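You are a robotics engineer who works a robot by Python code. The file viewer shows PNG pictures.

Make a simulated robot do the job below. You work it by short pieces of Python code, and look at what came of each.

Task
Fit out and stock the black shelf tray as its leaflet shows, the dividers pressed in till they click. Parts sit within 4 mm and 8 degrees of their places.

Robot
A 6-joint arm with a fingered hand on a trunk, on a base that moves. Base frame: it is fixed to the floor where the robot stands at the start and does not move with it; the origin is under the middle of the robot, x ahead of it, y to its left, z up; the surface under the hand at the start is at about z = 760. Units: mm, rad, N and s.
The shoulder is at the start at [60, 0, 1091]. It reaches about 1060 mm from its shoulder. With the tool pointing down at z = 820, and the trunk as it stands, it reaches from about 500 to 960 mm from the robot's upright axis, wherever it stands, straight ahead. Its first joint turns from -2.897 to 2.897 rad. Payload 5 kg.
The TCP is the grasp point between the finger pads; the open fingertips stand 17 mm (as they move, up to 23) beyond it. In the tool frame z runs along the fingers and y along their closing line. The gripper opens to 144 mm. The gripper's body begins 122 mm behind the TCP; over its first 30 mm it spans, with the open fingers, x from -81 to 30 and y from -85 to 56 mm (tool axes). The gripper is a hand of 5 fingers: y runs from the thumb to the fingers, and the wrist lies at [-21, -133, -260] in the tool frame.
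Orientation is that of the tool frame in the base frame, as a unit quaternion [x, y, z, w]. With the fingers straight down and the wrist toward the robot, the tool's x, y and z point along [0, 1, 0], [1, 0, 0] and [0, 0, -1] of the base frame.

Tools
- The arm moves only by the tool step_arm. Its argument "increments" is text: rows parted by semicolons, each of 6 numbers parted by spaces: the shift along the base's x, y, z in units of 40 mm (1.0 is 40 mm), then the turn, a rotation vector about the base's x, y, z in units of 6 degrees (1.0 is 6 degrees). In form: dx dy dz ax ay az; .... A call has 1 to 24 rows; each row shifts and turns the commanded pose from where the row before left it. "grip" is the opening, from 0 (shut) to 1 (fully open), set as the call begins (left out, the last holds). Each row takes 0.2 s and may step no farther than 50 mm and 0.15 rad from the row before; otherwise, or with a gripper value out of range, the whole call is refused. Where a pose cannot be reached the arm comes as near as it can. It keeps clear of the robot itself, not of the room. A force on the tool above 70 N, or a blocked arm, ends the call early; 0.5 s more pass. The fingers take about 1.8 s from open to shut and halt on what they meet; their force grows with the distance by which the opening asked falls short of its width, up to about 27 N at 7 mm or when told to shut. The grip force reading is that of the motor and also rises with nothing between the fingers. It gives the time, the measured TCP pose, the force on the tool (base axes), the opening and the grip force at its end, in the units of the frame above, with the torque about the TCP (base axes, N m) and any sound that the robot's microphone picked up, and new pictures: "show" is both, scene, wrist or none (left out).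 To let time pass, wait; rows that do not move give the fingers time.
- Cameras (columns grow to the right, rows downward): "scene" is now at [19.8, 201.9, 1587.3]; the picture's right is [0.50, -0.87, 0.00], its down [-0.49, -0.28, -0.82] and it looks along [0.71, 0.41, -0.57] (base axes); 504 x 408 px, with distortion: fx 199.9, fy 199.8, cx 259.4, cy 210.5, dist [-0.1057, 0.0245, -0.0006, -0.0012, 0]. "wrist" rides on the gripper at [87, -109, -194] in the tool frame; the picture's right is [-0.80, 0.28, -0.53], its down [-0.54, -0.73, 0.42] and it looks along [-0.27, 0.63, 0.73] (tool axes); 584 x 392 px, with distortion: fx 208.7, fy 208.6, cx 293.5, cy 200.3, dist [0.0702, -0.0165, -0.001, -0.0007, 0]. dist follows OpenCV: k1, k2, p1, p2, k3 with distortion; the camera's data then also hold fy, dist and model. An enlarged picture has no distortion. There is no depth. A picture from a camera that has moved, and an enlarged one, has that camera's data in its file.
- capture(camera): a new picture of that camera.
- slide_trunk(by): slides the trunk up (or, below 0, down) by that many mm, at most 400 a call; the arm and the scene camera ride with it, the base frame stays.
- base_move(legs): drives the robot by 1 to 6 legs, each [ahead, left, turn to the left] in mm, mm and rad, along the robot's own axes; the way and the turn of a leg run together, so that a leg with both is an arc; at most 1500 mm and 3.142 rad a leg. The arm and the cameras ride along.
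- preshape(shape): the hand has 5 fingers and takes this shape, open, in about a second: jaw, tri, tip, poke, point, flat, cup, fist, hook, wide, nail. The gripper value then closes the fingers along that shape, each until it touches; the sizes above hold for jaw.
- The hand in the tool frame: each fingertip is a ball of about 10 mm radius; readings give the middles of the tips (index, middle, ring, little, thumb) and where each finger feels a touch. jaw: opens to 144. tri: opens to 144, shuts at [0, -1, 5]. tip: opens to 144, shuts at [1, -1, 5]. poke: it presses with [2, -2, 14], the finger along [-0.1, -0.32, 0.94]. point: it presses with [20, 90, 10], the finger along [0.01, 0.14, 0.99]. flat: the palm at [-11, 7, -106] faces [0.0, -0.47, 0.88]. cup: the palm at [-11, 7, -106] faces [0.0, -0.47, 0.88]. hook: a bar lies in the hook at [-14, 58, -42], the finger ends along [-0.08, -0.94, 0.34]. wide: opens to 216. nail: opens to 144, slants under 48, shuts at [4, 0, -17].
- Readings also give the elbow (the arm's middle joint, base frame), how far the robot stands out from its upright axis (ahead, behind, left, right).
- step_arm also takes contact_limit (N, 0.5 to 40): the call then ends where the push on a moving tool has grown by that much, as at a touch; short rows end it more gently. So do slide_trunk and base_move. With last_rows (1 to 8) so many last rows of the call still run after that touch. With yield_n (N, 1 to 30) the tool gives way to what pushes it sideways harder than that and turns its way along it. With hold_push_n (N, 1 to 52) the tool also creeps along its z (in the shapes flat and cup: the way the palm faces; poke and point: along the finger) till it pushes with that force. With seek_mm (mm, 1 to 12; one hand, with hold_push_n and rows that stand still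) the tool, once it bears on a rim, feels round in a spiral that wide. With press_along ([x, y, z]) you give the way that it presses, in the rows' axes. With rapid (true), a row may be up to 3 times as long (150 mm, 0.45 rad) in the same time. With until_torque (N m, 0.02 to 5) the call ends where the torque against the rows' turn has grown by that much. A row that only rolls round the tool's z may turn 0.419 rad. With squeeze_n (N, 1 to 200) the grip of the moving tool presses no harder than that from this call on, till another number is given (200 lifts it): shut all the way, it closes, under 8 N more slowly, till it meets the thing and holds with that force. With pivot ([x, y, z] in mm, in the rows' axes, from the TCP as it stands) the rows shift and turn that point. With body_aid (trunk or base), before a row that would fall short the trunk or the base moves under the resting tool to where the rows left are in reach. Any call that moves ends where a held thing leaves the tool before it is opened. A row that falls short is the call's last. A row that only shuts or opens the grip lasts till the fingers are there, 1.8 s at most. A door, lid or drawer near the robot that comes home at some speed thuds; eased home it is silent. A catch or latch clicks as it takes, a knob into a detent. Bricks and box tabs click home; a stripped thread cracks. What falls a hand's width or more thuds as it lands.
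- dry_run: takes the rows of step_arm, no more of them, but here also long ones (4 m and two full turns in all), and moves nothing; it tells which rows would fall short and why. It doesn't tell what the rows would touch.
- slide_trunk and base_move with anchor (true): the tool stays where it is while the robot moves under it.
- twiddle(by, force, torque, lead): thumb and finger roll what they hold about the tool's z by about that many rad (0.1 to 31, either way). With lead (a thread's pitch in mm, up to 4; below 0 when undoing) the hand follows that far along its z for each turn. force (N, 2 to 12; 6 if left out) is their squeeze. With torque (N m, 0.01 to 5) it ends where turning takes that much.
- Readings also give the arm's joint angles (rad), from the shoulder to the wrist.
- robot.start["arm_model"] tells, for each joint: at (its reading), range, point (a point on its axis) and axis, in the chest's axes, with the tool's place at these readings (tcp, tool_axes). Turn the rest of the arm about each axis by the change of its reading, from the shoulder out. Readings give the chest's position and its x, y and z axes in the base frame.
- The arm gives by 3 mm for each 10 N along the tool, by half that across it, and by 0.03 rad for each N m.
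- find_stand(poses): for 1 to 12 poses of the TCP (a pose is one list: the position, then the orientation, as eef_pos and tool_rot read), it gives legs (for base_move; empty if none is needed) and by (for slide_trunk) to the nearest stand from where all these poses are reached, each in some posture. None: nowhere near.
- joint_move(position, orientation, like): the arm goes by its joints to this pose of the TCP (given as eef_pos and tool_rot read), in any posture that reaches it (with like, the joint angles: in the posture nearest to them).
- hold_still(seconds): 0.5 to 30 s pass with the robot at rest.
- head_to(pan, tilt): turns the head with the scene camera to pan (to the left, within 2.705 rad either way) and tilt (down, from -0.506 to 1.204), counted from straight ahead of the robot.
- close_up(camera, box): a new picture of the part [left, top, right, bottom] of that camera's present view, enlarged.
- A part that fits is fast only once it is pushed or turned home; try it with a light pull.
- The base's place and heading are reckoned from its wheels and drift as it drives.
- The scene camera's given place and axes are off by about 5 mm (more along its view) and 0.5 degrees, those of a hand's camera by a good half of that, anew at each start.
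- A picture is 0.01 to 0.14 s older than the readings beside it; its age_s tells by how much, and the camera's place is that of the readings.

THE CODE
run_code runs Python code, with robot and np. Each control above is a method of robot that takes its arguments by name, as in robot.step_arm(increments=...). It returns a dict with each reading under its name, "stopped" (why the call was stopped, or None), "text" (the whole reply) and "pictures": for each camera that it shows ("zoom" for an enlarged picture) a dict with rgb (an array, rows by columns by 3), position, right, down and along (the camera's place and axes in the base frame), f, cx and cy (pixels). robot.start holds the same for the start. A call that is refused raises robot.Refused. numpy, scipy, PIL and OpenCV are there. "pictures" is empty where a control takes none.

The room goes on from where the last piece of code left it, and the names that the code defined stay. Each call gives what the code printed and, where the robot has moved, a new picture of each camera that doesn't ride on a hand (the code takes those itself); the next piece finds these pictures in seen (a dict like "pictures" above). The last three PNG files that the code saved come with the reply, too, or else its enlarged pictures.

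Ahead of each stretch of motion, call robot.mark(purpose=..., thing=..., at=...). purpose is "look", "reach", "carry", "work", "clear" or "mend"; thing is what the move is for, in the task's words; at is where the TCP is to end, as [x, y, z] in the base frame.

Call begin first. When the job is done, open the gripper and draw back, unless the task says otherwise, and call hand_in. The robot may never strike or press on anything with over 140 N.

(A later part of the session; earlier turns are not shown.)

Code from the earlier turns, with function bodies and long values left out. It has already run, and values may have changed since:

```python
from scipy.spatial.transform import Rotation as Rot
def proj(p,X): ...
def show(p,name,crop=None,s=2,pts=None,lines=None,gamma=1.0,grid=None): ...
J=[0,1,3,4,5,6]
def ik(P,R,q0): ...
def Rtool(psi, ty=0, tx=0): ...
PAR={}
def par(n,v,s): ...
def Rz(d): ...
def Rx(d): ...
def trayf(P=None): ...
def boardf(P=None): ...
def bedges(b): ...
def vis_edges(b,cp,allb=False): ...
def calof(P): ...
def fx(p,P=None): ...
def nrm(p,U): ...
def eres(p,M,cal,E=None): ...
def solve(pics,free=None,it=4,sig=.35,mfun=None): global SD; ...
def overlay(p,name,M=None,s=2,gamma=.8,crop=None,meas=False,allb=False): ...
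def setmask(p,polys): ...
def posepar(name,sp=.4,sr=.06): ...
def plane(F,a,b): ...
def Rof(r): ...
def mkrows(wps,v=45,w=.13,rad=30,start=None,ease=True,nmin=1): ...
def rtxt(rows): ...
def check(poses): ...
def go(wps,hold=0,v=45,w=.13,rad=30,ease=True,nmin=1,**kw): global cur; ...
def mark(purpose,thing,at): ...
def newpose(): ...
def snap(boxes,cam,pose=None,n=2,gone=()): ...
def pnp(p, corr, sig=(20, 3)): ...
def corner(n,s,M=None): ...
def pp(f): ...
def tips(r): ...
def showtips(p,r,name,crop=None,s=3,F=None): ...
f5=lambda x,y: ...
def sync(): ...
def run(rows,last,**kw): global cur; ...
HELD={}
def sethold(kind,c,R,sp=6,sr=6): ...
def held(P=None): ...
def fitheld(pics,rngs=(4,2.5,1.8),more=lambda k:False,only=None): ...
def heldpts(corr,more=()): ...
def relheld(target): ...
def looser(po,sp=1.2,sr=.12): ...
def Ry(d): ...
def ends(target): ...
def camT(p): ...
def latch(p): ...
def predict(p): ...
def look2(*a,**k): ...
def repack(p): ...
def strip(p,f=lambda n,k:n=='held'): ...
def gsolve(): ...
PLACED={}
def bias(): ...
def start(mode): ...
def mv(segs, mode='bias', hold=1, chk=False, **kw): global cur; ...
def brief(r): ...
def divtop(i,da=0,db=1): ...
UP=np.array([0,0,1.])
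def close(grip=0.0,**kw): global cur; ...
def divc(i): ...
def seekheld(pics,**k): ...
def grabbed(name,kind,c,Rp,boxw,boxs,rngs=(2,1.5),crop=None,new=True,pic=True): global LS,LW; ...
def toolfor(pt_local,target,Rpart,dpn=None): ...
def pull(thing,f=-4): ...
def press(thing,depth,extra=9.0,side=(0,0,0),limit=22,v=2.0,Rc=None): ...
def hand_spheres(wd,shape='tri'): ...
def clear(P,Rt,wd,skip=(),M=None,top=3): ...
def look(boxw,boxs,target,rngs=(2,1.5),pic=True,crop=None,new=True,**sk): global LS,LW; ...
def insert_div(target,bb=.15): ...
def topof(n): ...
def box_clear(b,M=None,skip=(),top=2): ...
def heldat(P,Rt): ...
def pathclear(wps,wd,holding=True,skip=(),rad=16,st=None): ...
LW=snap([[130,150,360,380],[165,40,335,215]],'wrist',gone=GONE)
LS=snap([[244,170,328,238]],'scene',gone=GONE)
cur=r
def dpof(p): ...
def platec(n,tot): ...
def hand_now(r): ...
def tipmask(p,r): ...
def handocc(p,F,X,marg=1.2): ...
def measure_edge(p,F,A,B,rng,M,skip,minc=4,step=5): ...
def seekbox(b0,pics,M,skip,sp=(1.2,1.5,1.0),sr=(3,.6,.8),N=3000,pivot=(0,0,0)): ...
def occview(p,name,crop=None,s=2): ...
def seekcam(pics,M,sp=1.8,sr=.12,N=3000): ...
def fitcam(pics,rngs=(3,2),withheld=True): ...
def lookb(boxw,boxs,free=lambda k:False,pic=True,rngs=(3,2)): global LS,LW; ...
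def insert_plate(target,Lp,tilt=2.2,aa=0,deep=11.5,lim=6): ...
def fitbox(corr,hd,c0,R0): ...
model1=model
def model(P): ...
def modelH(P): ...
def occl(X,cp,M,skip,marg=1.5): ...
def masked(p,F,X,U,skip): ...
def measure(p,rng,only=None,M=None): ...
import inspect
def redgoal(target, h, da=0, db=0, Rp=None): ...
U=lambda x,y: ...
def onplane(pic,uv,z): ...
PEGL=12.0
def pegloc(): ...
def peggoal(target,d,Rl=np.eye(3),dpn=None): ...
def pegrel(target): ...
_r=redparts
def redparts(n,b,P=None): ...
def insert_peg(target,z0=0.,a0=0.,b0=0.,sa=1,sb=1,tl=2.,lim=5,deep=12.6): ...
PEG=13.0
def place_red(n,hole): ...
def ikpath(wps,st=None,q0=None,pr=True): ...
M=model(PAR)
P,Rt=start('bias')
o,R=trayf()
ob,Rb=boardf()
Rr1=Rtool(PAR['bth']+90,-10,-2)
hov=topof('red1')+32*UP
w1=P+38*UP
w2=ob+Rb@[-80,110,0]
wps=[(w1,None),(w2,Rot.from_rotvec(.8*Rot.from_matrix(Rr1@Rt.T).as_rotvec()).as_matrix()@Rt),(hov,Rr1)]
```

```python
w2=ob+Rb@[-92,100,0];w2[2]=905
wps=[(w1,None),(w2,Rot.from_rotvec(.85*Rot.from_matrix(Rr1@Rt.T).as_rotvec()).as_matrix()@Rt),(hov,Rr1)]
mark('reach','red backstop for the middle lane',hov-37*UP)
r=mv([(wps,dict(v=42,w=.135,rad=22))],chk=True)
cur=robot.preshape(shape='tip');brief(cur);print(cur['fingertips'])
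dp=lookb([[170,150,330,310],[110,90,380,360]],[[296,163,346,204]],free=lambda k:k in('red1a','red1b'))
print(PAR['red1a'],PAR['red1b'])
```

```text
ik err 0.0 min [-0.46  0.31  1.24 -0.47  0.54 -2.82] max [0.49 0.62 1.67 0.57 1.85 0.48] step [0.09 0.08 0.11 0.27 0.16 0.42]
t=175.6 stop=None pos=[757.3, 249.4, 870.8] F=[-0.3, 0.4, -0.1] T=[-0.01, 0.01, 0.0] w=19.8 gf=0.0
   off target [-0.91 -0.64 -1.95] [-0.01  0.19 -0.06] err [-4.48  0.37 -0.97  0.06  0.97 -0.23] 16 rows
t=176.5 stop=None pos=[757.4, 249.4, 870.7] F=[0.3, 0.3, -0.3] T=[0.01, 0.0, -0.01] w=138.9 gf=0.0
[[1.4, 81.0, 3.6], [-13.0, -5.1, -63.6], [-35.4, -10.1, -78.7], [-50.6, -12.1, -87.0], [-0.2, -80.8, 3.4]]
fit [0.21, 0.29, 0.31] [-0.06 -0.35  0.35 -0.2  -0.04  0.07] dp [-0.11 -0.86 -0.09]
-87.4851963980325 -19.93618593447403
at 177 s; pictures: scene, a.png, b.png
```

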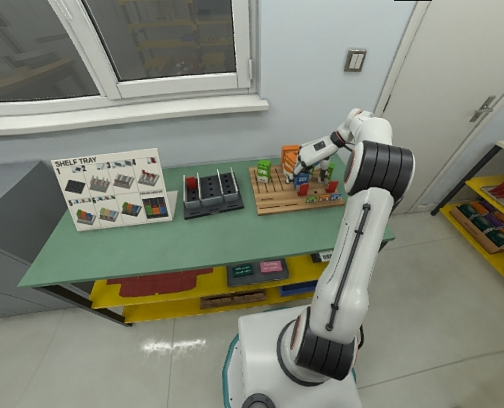

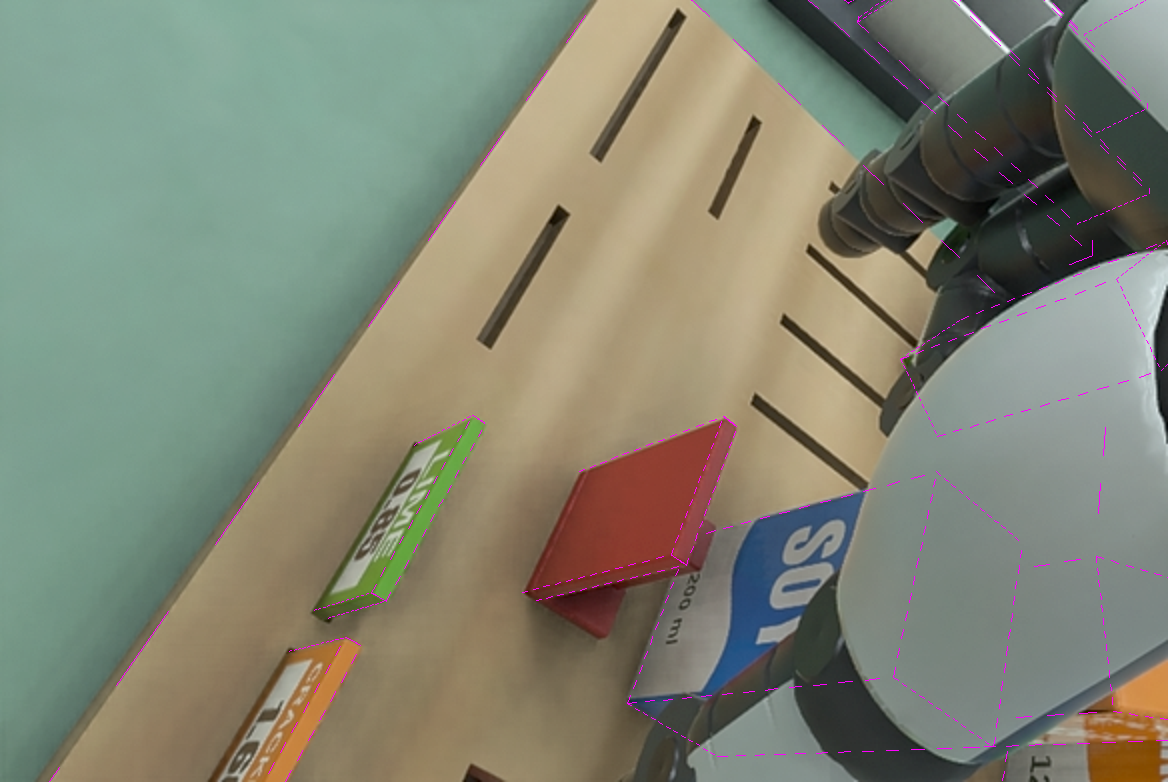

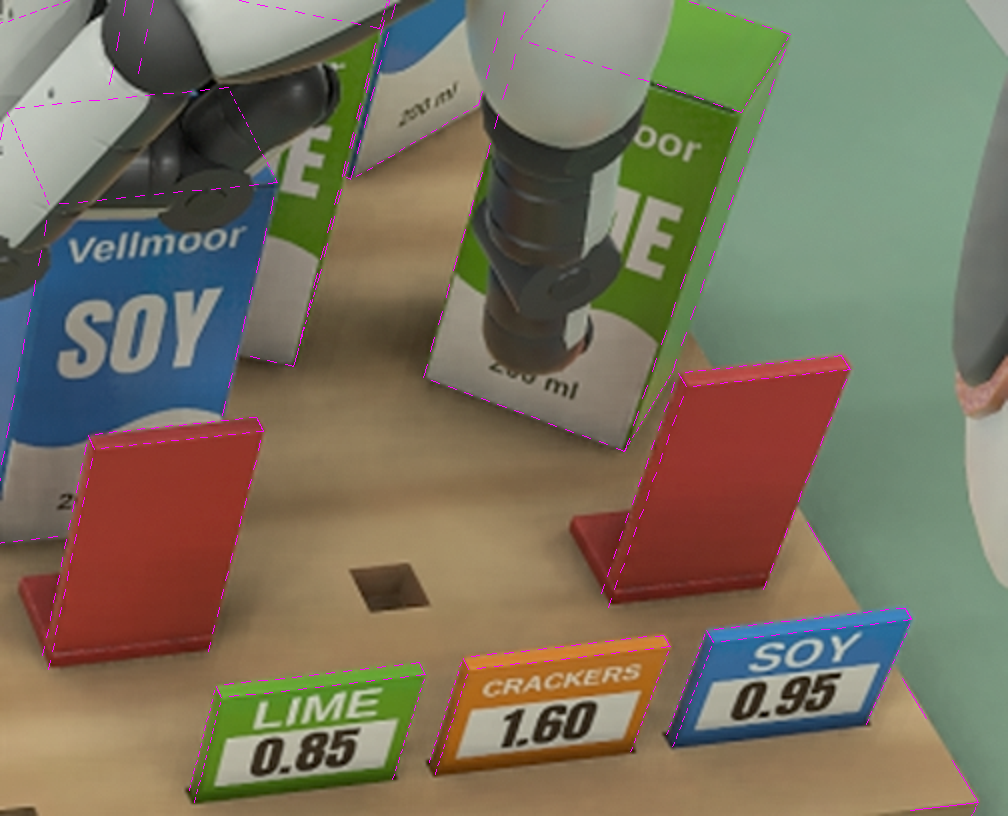

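```python
Rr1=Rtool(PAR['bth']+90,-10,-1.5)
C=topof('red1')-12*UP;tg=C-Rr1@[0.7,0,5]-dp
mark('reach','red backstop for the middle lane',tg)
r=mv([([(tg,Rr1)],dict(v=9))],mode='meas',grip=0.40,hold=2)
print(cur['fingertips'])
dp=lookb([[190,170,320,300],[110,90,380,360]],[[290,163,340,204]])
def tipsrel(c,Rp):
    P,Rt=start('meas');T=np.array(cur['fingertips'])
    for i,n in((0,'index'),(1,'middle'),(4,'thumb')): print(n,Rp.T@(P+HELD['dp']+Rt@T[i]-c))
tipsrel(topof('red1'),Rb)
```

```text
t=178.4 stop=None pos=[758.6, 252.3, 834.1] F=[1.1, -0.9, -0.6] T=[0.0, -0.03, 0.04] w=55.8 gf=0.0 mean force=[0.14, -0.33, -0.13]
   off target [0.29 1.34 0.21] [ 0.16  0.06 -0.01] err [-4.08  1.71 -0.85  0.22  1.03 -0.24] 8 rows
[[0.0, 38.7, 6.4], [-13.0, -3.8, -67.0], [-35.2, -9.7, -77.9], [-50.6, -12.1, -87.0], [0.2, -39.9, 3.5]]
fit [0.18, 0.4, 0.41] [ 0.4  -0.41 -1.67 -0.12  0.02  0.03] dp [ 0.26 -0.74 -2.  ]
index [  1.83  39.94 -13.84]
middle [ 2.08 -4.68 59.46]
thumb [  1.47 -38.71 -13.27]
at 178 s; pictures: scene, a.png, b.png
```

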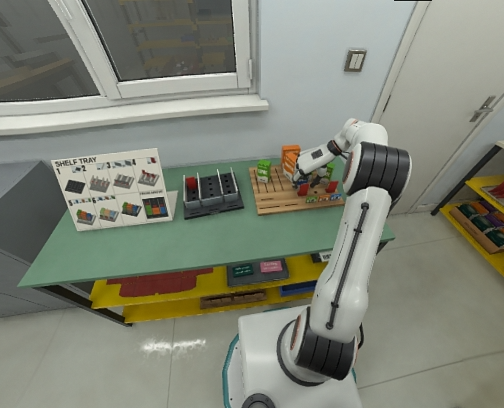

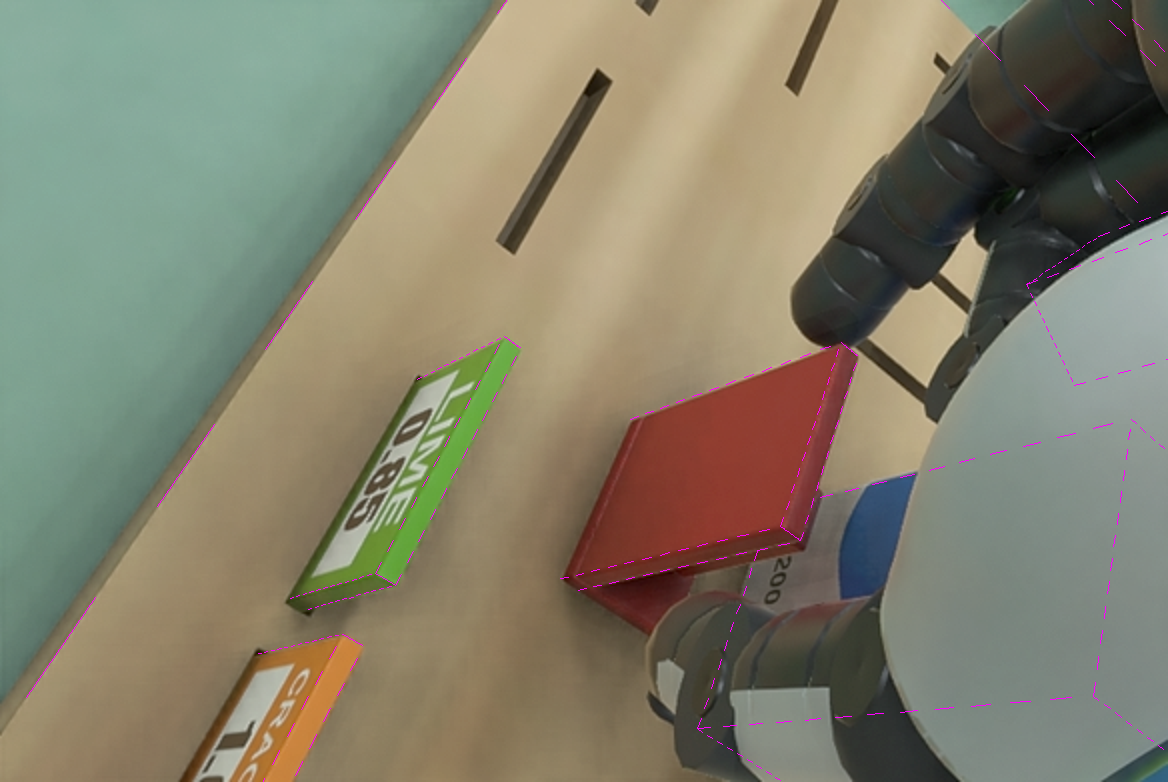

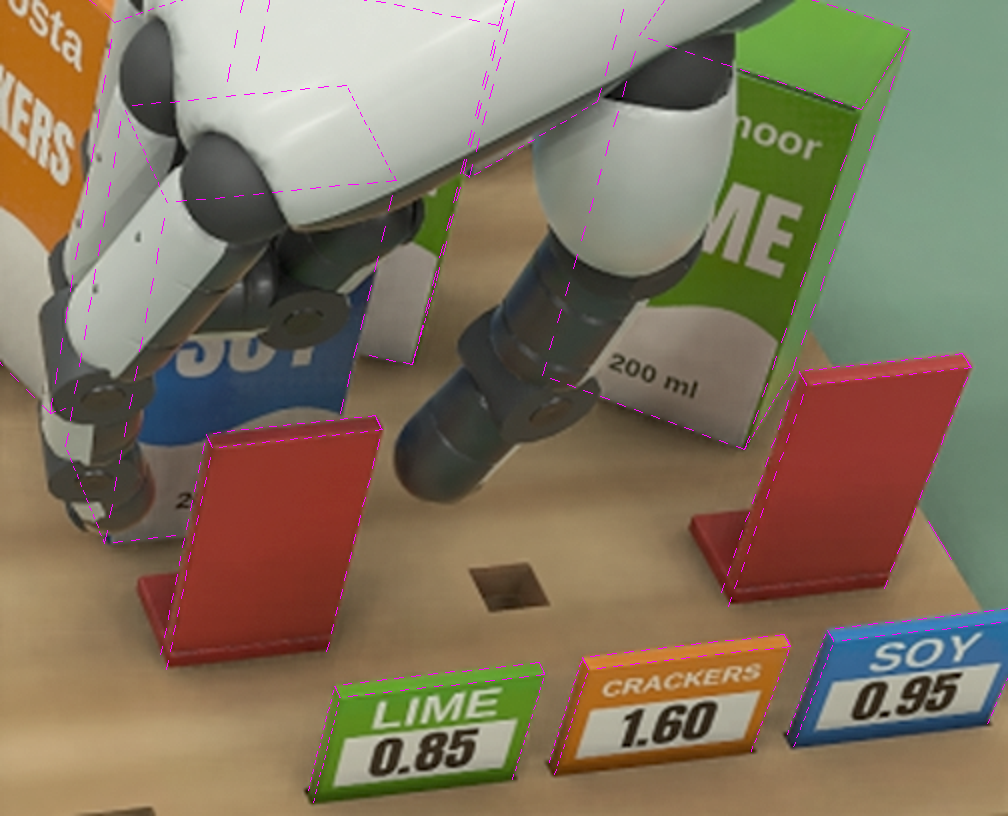

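```python
def tipcircles(pics,names='ab',shift=np.zeros(3),rr=9.8):
    P,Rt=start('meas');T=np.array(cur['fingertips'])
    for p_,nm in zip(pics,names):
        F=fx(p_);L=[]
        for i in(0,4):
            X=P+HELD['dp']+Rt@T[i]+shift;d=X-F['position'];d/=np.linalg.norm(d);e1=np.cross(d,UP);e1/=np.linalg.norm(e1);e2=np.cross(d,e1)
            t=np.linspace(0,2*np.pi,49);Uv=proj(F,X+rr*(np.cos(t)[:,None]*e1+np.sin(t)[:,None]*e2))
            L+=[[Uv[j],Uv[j+1]] for j in range(0,48,2)]
        show(p_,nm,s=2,lines=L,gamma=.7)
tipcircles([LW[0],LS[0]])
```

```text
at 178 s; pictures: a.png, b.png
```

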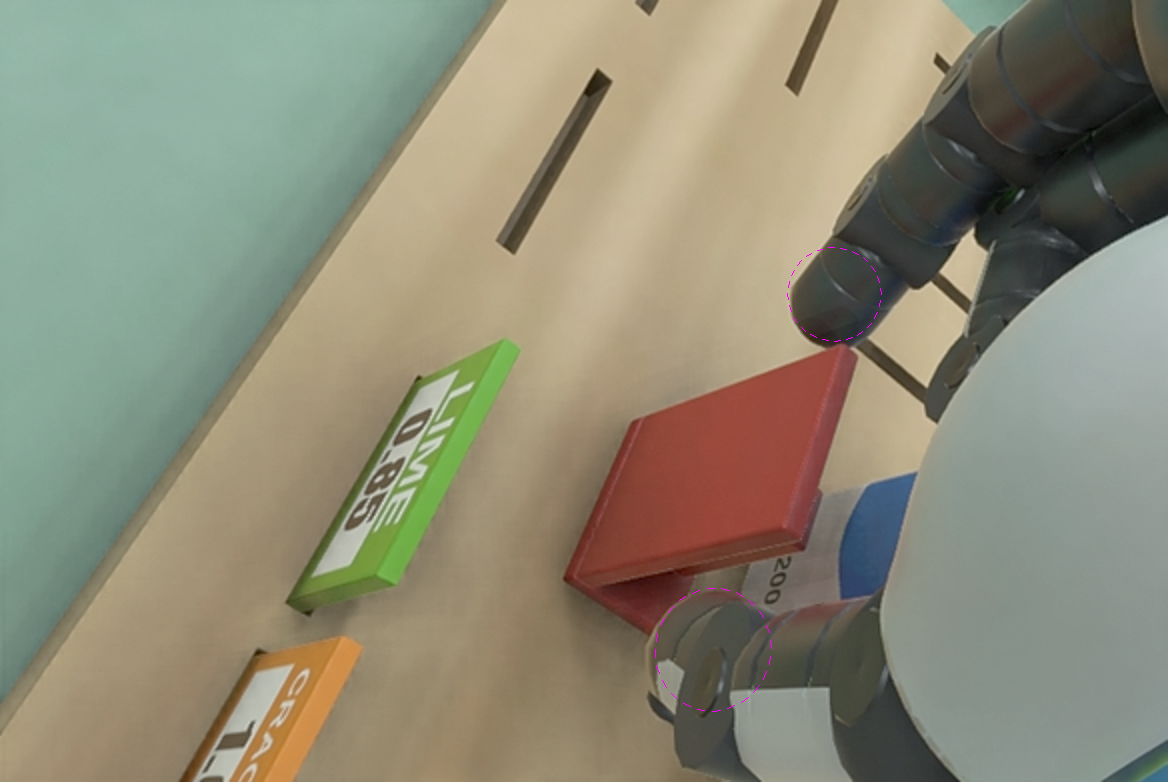

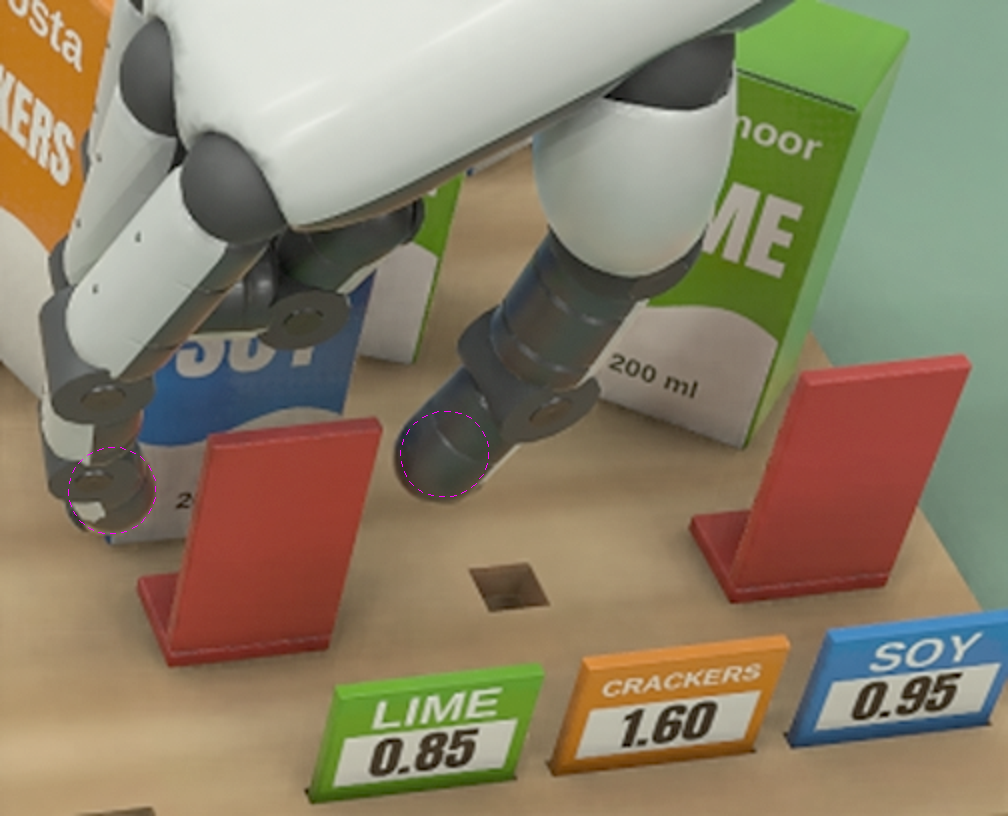

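```python
P,Rt=start('meas')
r=mv([([(P+Rb@[-1.5,0,0],None)],dict(v=2,ease=False))],mode='meas',grip=0.0,hold=5)
print(cur['fingertips'])
b=model(PAR)['red1'];BWW=[[215,200,315,290],[110,90,380,360]]
grabbed('red1','r',b[0],b[1],BWW,[[290,163,340,204]]);tipsrel(HELD['b'][0]+HELD['b'][1][:,2]*HELD['b'][2][2],HELD['b'][1])
```

```text
t=180.1 stop=None pos=[757.5, 250.9, 836.0] F=[0.5, 0.1, -1.0] T=[0.02, -0.03, -0.01] w=32.8 gf=27.0 mean force=[-0.1, 0.21, -0.03] touch=[[0.0, 19.4, 4.5], None, None, None, [-0.6, -21.1, 4.2]]
   off target [ 0.34 -0.97  1.9 ] [0. 0. 0.] err [-3.75  0.74  1.05  0.22  1.03 -0.24] 6 rows
[[-0.5, 25.7, 4.4], [-11.9, -6.3, -75.4], [-34.6, -9.2, -86.2], [-51.3, -10.8, -94.9], [0.0, -29.6, 3.6]]
seek [ 0.19 -0.49  0.31  0.33  0.37 -0.72]
fit [0.4, 0.47, 0.45] held edges [[3, 4, 5, 7, 8, 9, 10], [4, 5, 7, 8, 9, 10], [1, 2, 3, 4, 5, 7, 8, 9, 11]] sd [0.06 0.06 0.1  0.09 0.08 0.12]
   sk125 [ 0.01 -0.09  0.11 -0.04  0.04  0.05]
   wk124 [-0.46 -0.49  0.73 -0.11  0.02  0.04]
held moved [-0.   -0.6   0.61] [ 0.53  0.33 -0.8 ] in tool [ 3.8  -1.74 29.72] dp [-0.61 -0.77  0.42]
index [-0.8  26.92 -8.69]
middle [-3.26 -6.68 71.23]
thumb [ -0.41 -28.38  -9.07]
at 180 s; pictures: scene, a.png, b.png
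```

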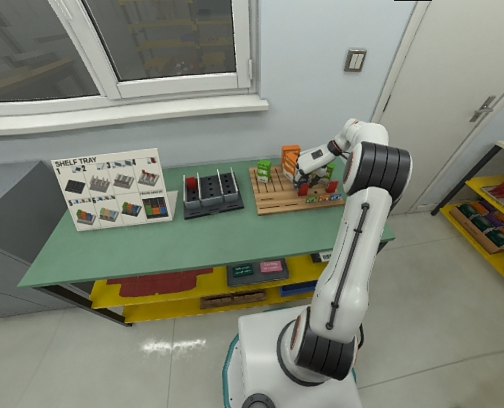

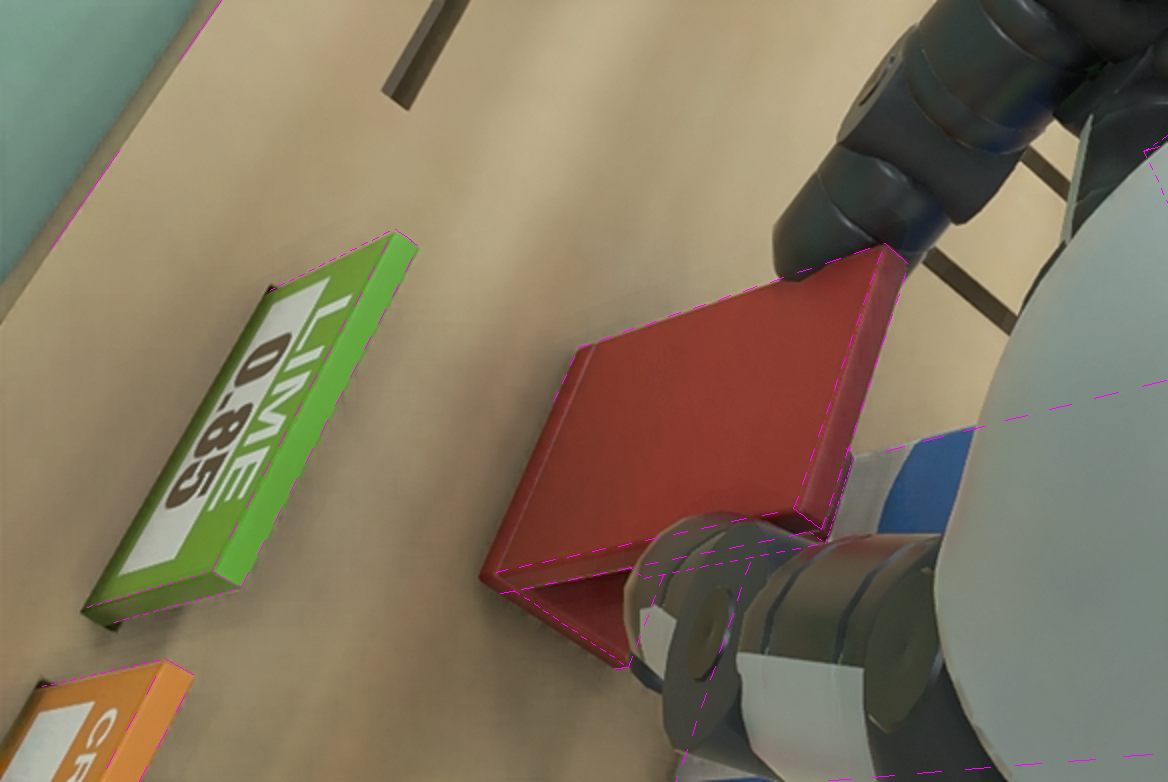

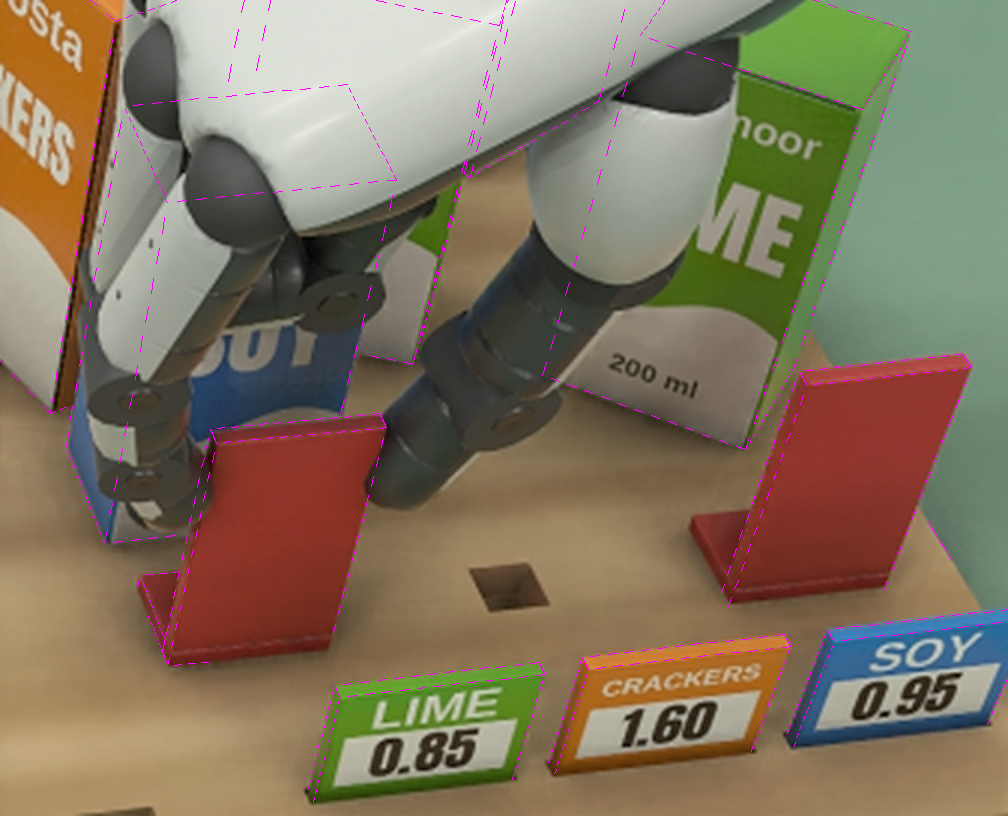

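```python
def redparts(n,b,P=None):
    P=PAR if P is None else P;D=_r(n,b,P);D[n+'peg']=(b[0]+b[1]@[PEG,0,-b[2][2]-PEGL/2],b[1],np.array([6.9,6.9,PEGL/2]),'box')
    f0=-3.5;D[n+'foot']=(b[0]+b[1]@[(P['R_fa']+f0)/2,0,-b[2][2]+P['R_ft']/2],b[1],np.array([(P['R_fa']-f0)/2,b[2][1],P['R_ft']/2]),'box');return D
P,Rt=start('meas');g=peggoal('hole22',[0,0,7],dpn=np.zeros(3))
mark('carry','red backstop to middle lane hole 2',g[0]-19*UP)
r=mv([([(P+15*UP,None)],dict(v=5,ease=False))],mode='meas',hold=0,contact_limit=7)
look(BWW,[[290,160,340,201]],'hole22',pic=False,sp=(1.5,1.5,3),sr=(2,2,1.5))
tipsrel(HELD['b'][0]+HELD['b'][1][:,2]*HELD['b'][2][2],HELD['b'][1])
overlay(LW[0],'a',M=modelH(PAR));overlay(LS[0],'b',M=modelH(PAR))
g=peggoal('hole22',[0,0,7],dpn=np.zeros(3))
P,Rt=start('bias');w1=P+70*UP;w2=ob+Rb@[-87,80,0];w2[2]=w1[2]+5;w3=g[0].copy();w3[2]=w1[2]
wps=[(w1,None),(w2,None),(w3,g[1]),g];pathclear(wps,35,rad=22)
```

```text
t=181.2 stop=None pos=[758.4, 251.0, 850.9] F=[0.1, 0.7, -0.8] T=[0.01, -0.02, -0.01] w=32.9 gf=27.2 touch=[[0.2, 19.2, 4.6], None, None, None, [0.5, -21.1, 2.7]]
   off target [ 0.9  0.1 -0.1] [0. 0. 0.] err [-2.85  0.84  0.95  0.22  1.03 -0.24] 3 rows
seek [ 0.23  0.14 -0.15  0.25 -0.09  0.53]
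fit [0.38, 0.44, 0.4] held edges [[0, 3, 5, 7, 8, 9, 10], [5, 7, 8, 9, 10], [1, 2, 3, 5, 7, 8, 9, 11]] sd [0.06 0.05 0.09 0.08 0.08 0.12]
   wk126 [-0.21 -0.33  0.19 -0.17 -0.03 -0.01]
   sk127 [-0.06 -0.19  0.29 -0.02  0.04  0.05]
held bottom rel hole22 [-152.66 -407.57   13.69] rot xyz [ 0.66  0.19 -7.07]
  end -1 [-155.11 -407.42   13.47]
  end 1 [-150.22 -407.73   13.92]
   moved in hand [-0.    0.04  0.09] [ 0.15 -0.13 -0.09] dp [-0.09 -0.84 -0.2 ]
index [ 0.59 26.93 -9.74]
middle [-3.33 -3.25 77.03]
thumb [  1.08 -28.37  -9.99]
hand [(20.0, 'soy1'), (25.1, 'D2'), (27.5, 'D3'), (30.5, 'R1')] part [(19.0, 'tray'), (25.1, 'board'), (27.4, 'D2'), (27.4, 'D3')]
at 181 s; pictures: scene, z.png, a.png, b.png
```

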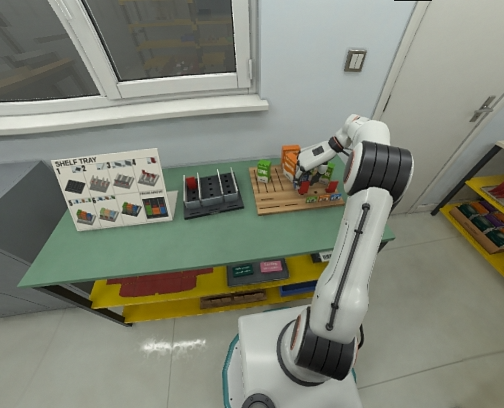

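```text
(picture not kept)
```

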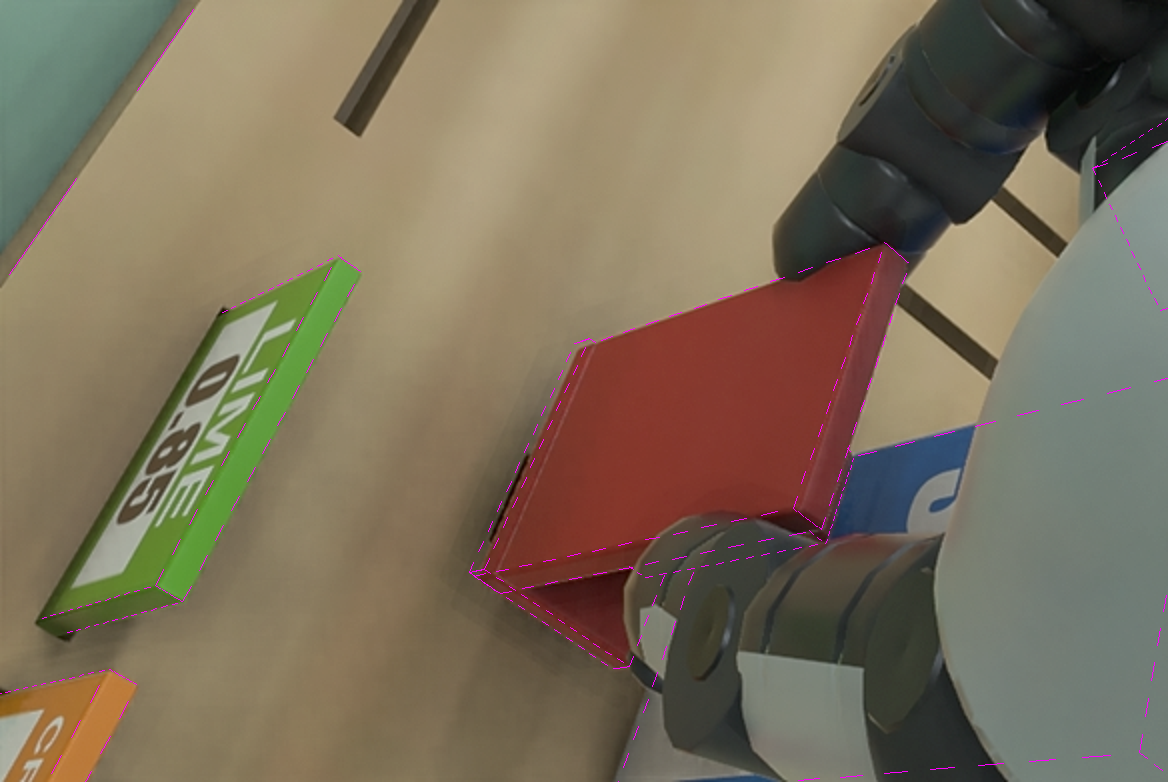

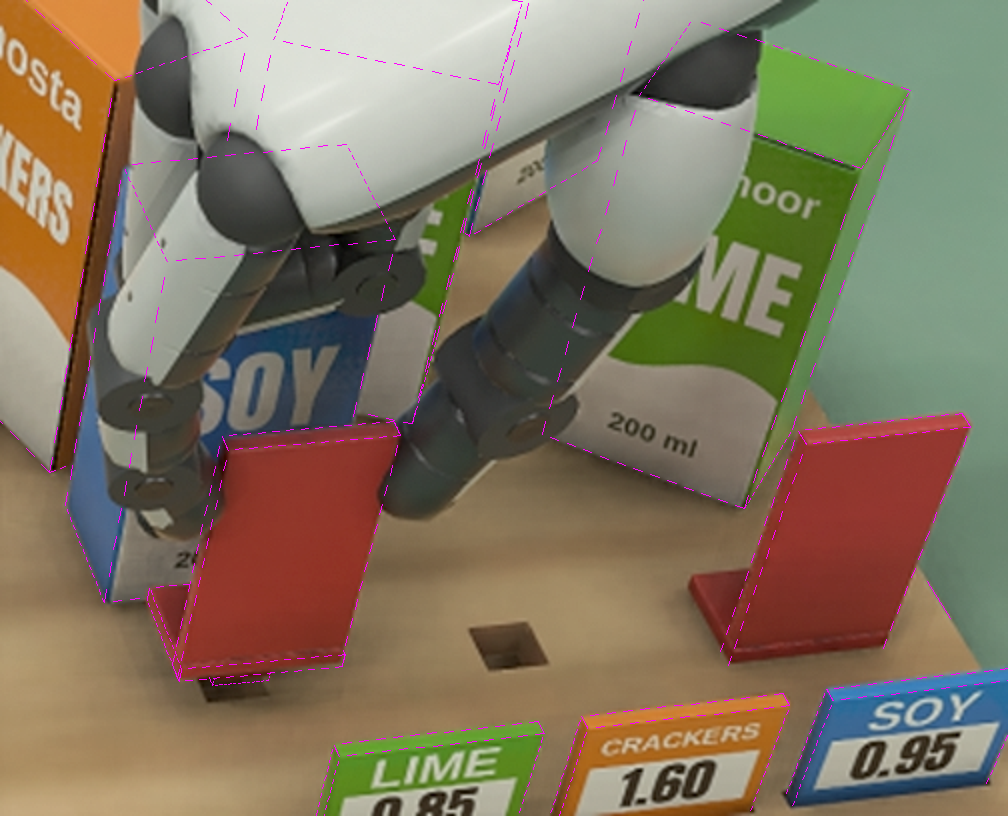

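```python
PEGL=11.5
def redparts(n,b,P=None):
    P=PAR if P is None else P;D=_r(n,b,P);D[n+'peg']=(b[0]+b[1]@[PEG,0,-b[2][2]-PEGL/2],b[1],np.array([6.9,6.9,PEGL/2]),'box');return D
sethold('r',HELD['b'][0],HELD['b'][1],1,1);fitheld(LW+LS,(1.5,1.2));latch(LW[0])
g=peggoal('hole22',[0,0,6],dpn=np.zeros(3))
P,Rt=start('bias');w1=P+66*UP;w2=ob+Rb@[-87,80,0];w2[2]=w1[2]+5;w3=g[0].copy();w3[2]=w1[2]
wps=[(w1,None),(w2,None),(w3,g[1]),g]
r=mv([(wps,dict(v=42,rad=22))],chk=True)
look(BWW,[[196,166,238,200],[172,160,256,228]],'hole22',sp=(1.5,1.5,2),sr=(2,3,1.5));pegrel('hole22')
```

```text
fit [0.35, 0.42, 0.39] held edges [[0, 1, 3, 4, 5, 7, 8, 9, 10], [4, 5, 7, 8, 9, 10], [1, 2, 3, 4, 5, 7, 8, 9, 11]] sd [0.06 0.05 0.09 0.07 0.07 0.11]
   wk126 [-0.18 -0.42  0.19 -0.15 -0.02 -0.01]
   sk127 [-0.03 -0.14  0.24 -0.02  0.04  0.05]
ik err 0.0 min [-0.18  0.45  0.91  0.06  1.46 -2.82] max [ 0.48  0.79  1.37  0.28  1.9  -2.17] step [0.07 0.07 0.11 0.04 0.08 0.07]
t=185.2 stop=None pos=[727.0, 678.9, 854.1] F=[-0.1, -0.1, 0.3] T=[-0.03, 0.0, -0.03] w=32.9 gf=27.2 touch=[[0.2, 18.8, 5.0], None, None, None, [0.2, -20.7, 3.6]]
   off target [-0.78 -1.5  -0.46] [-0.29  0.5  -0.21] err [-4.68 -0.57 -0.08  0.17  1.09 -0.44] 16 rows
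seek [ 0.18 -0.18 -0.21 -0.04  0.11  0.67]
fit [0.34, 0.27, 0.36, 0.26] held edges [[0, 3, 4, 5, 7, 8, 9, 10], [4, 5, 7, 8, 9, 10], [0, 1, 3, 4, 5, 7, 8, 9, 10], [4, 5, 7, 8, 9, 10]] sd [0.06 0.06 0.09 0.07 0.06 0.11]
   wk128 [-0.13  0.47  0.44 -0.07 -0.13  0.07]
   sk129 [ 0.12  0.18 -0.11 -0.04 -0.    0.03]
held bottom rel hole22 [-13.18  -0.03  18.2 ] rot xyz [0.02 0.33 0.66]
  end -1 [-12.95  -0.03  18.2 ]
  end 1 [-13.41  -0.03  18.21]
   moved in hand [-0.13 -0.25  0.29] [-0.02 -0.09  0.64] dp [0.06 0.35 0.4 ]
peg rel [-0.25  0.12  6.63] rot [0.02 0.33 0.66]
at 185 s; pictures: scene, a.png, b.png
```

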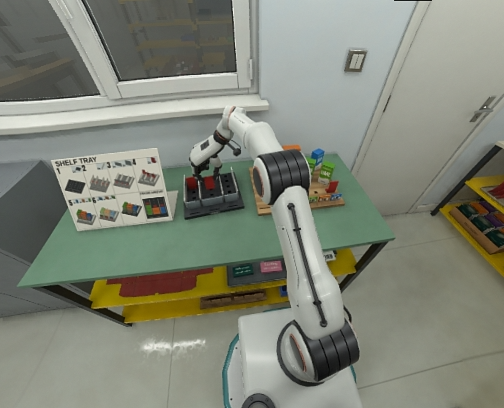

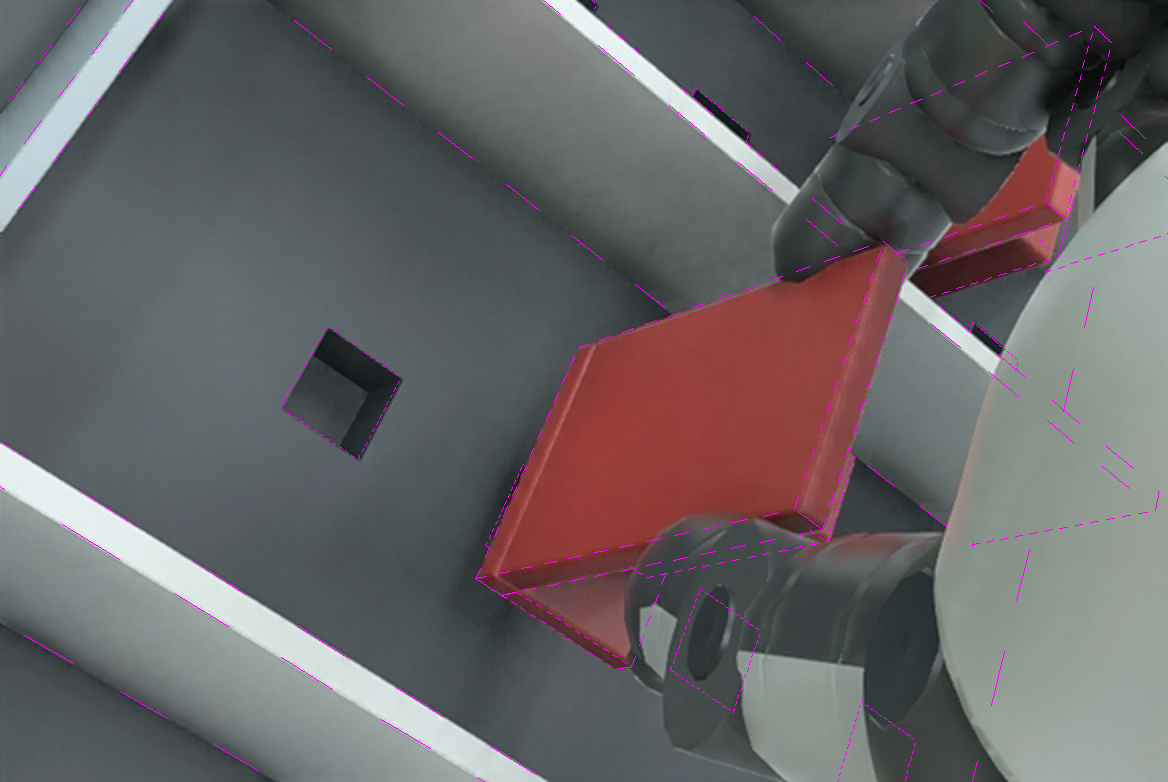

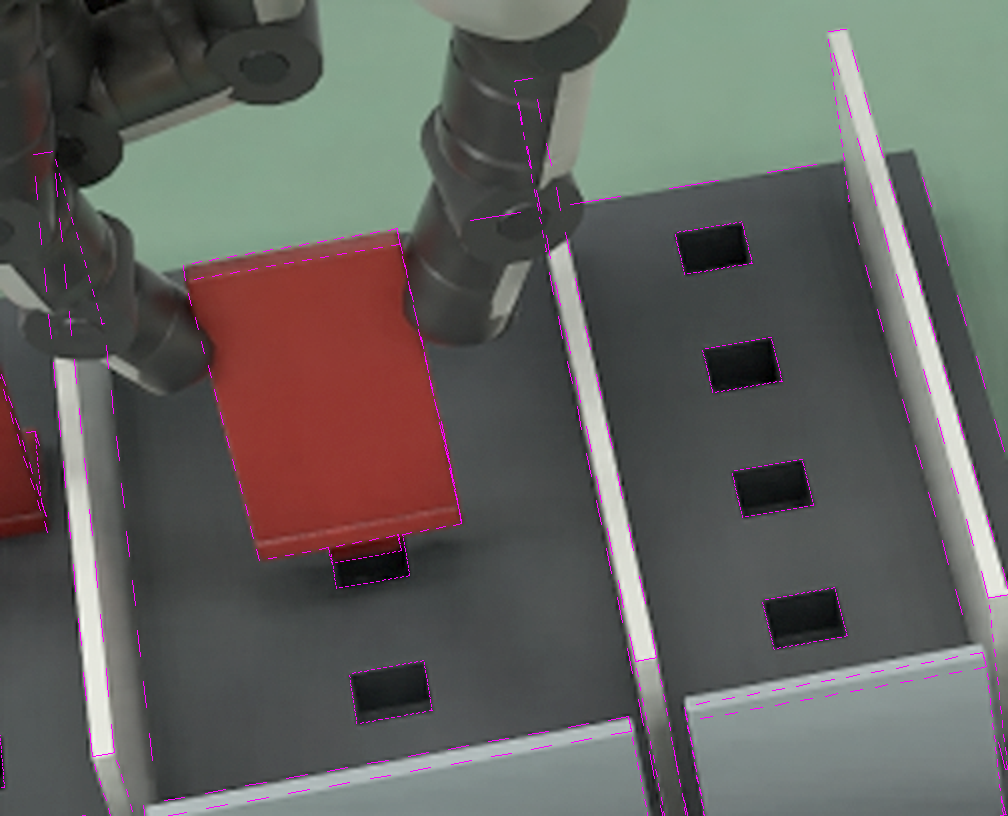

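```python
t1=peggoal('hole22',[0,0,1.5]);t2=peggoal('hole22',[0,0,-2.5]);t3=peggoal('hole22',[0,0,-12.4])
mark('work','red backstop peg into middle lane hole 2',t3[0])
r=mv([([t1],dict(v=2.7,ease=False)),([t2],dict(v=1.4,ease=False)),([t3],dict(v=2.6,ease=False))],mode='meas',contact_limit=4)
look(BWW,[[196,166,238,200],[172,160,256,228]],'hole22',sp=(1.5,1.5,2),sr=(2,3,1.5));pegrel('hole22')
```

```text
t=187.4 stop=None pos=[727.3, 679.4, 837.4] F=[-0.1, -0.7, 3.6] T=[-0.01, -0.01, 0.0] w=32.9 gf=26.8 touch=[[0.1, 19.2, 5.0], None, None, None, [-0.9, -21.0, 4.1]]
   off target [0.49 0.51 2.41] [-0.21 -0.16  0.16] err [-4.19 -0.06  2.33 -0.02  0.93 -0.28] 10 rows
seek [ 0.16  0.13 -0.7  -0.32  0.86 -0.42]
fit [0.29, 0.26, 0.34, 0.26] held edges [[1, 3, 5, 7, 8, 9, 10], [5, 7, 8, 9, 10], [1, 3, 5, 7, 8, 9, 10], [5, 7, 8, 9, 10]] sd [0.07 0.07 0.12 0.12 0.12 0.13]
   wk130 [ 0.39 -0.23  0.62 -0.02 -0.05 -0.04]
   sk131 [ 0.03  0.2  -0.29 -0.04 -0.01  0.03]
held bottom rel hole22 [-11.69   0.11  -0.07] rot xyz [-0.29  0.08 -0.06]
  end -1 [-11.71   0.11   0.03]
  end 1 [-11.67   0.11  -0.17]
   moved in hand [ 0.19  0.27 -0.35] [-0.15  0.14 -0.19] dp [ 0.67 -0.34  0.63]
peg rel [  1.29   0.04 -11.58] rot [-0.29  0.08 -0.06]
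at 187 s; pictures: scene, a.png, b.png
```

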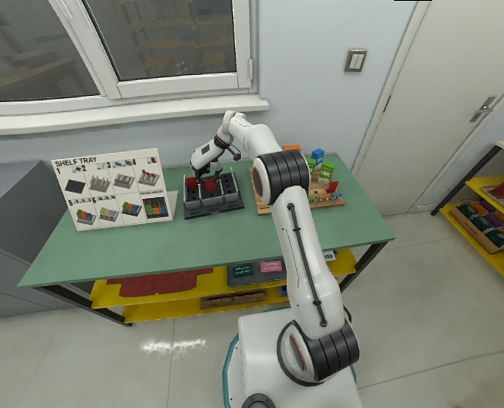

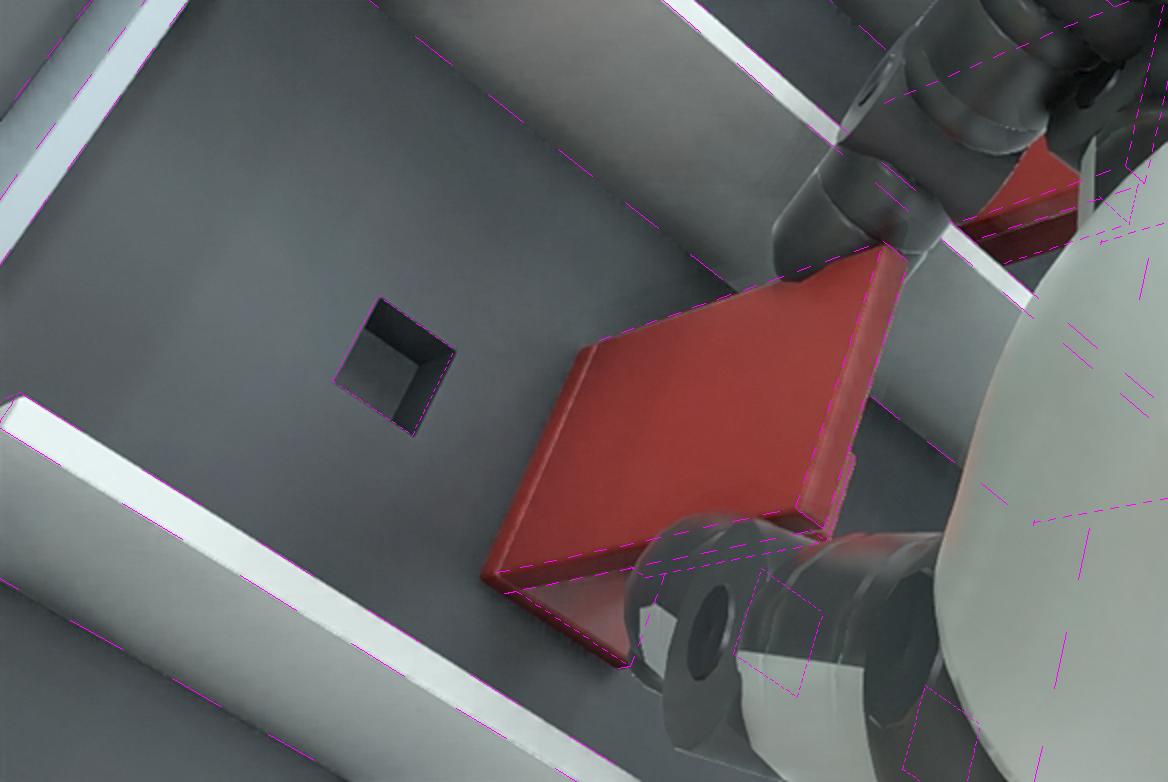

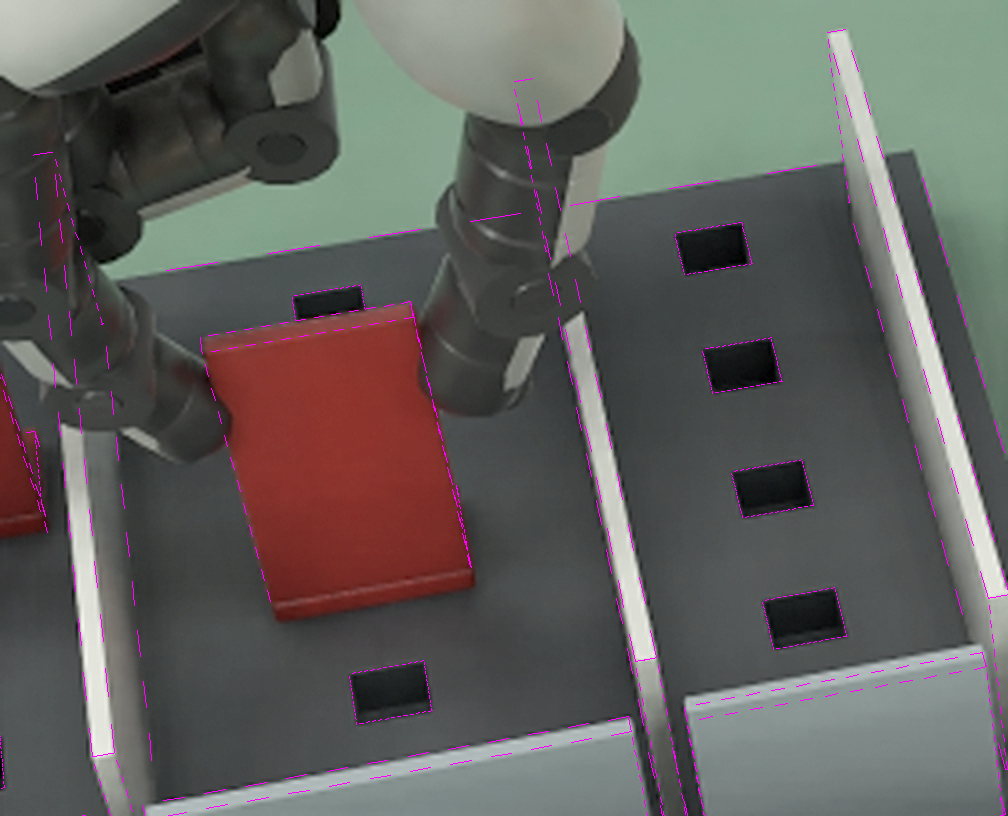

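```python
PEG=12.4;place_red('R2','hole22');place_red('R1','hole13')
q1,_=ikpath([(topof('red1')+40*UP,Rr1)],pr=False)
cp=np.array(cur['chest position']);CA=np.array(cur['chest axes']).T
for dps in(0,-2):
  for ty in(0,-5,-10,-15,-20):
    out=[]
    for tx in(-1.5,2,5):
        Rq=Rtool(PAR['bth']+90+dps,ty,tx);s=''
        for h in(30,-7):
            qq,e=ikpath([(topof('red3')+h*UP,Rq)],st=[topof('red1')+40*UP,Rr1],q0=q1,pr=False);s+=f' {qq[-1]:.3f}({e:.0f})'
        out.append(s)
    print(dps,ty,' |'.join(out))
```

```text
0 0  -3.002(17) -3.002(10) | -3.002(9) -3.002(2) | -3.002(2) -2.955(0)
0 -5  -3.002(10) -3.002(5) | -3.002(1) -2.972(0) | -2.953(0) -2.924(0)
0 -10  -3.002(8) -3.002(6) | -2.992(0) -2.979(0) | -2.945(0) -2.934(0)
0 -15  -3.002(13) -3.002(13) | -3.002(2) -3.002(2) | -2.968(0) -2.968(0)
0 -20  -3.002(22) -3.002(24) | -3.002(11) -3.002(13) | -3.002(2) -3.002(4)
-2 0  -3.002(10) -3.002(3) | -3.002(3) -2.959(0) | -2.965(0) -2.903(0)
-2 -5  -3.002(2) -2.981(0) | -2.953(0) -2.926(0) | -2.904(0) -2.880(0)
-2 -10  -3.001(0) -2.990(0) | -2.947(0) -2.938(0) | -2.902(0) -2.894(0)
-2 -15  -3.002(4) -3.002(5) | -2.972(0) -2.974(0) | -2.928(0) -2.930(0)
-2 -20  -3.002(14) -3.002(16) | -3.002(3) -3.002(6) | -2.973(0) -2.985(0)
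at 187 s; pictures: none, as the robot has not moved
```

```python
mark('clear','red backstop in middle lane',np.array(cur['eef_pos'])+35*UP)
close(0.39)
P,Rt=start('bias');Rr3=Rtool(PAR['bth']+88.5,-8,2.5);hov=topof('red3')+22*UP
w1=P+42*UP;w2=ob+Rb@[-95,60,0];w2[2]=882;w3=hov+14*UP
wps=[(w1,None),(w2,Rr1),(w3,Rr3),(hov,Rr3)]
pathclear(wps,55,holding=False,rad=20);print(clear(hov-27*UP,Rr3,55))
rows,poses=mkrows(wps,start=start('bias'),v=44,rad=20);check(poses);print(robot.dry_run(increments=rtxt(rows))['text'])
```

```text
t=189.1 stop=None pos=[728.0, 680.0, 835.7] F=[-0.4, 0.0, 1.0] T=[0.02, 0.02, 0.01] w=55.1 gf=0.0 mean force=[-0.26, -0.16, 0.83] touch=[None, None, None, None, [4.3, -48.6, 10.9]]
hand [(7.1, 'R2'), (11.1, 'D2'), (13.0, 'red3'), (13.1, 'D3')] part []
[(8.3, 'red3', [0.0, -38.0, 5.0]), (30.2, 'lime3', [-35.0, 10.0, -62.0]), (31.9, 'tag2', [12.0, 38.0, 6.0])]
ik err 0.0 min [-0.18  0.48  0.81 -0.16  1.44 -2.94] max [ 0.64  0.87  1.43  0.29  2.12 -2.19] step [0.07 0.09 0.15 0.07 0.1  0.06]
every row is in reach
fingertips at the last pose, as now bent (base frame): [[790.0, 152.0, 855.0], [802.0, 115.0, 931.0], [824.0, 116.0, 946.0], [839.0, 120.0, 960.0], [810.0, 77.0, 861.0]]
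at 189 s; pictures: scene
```

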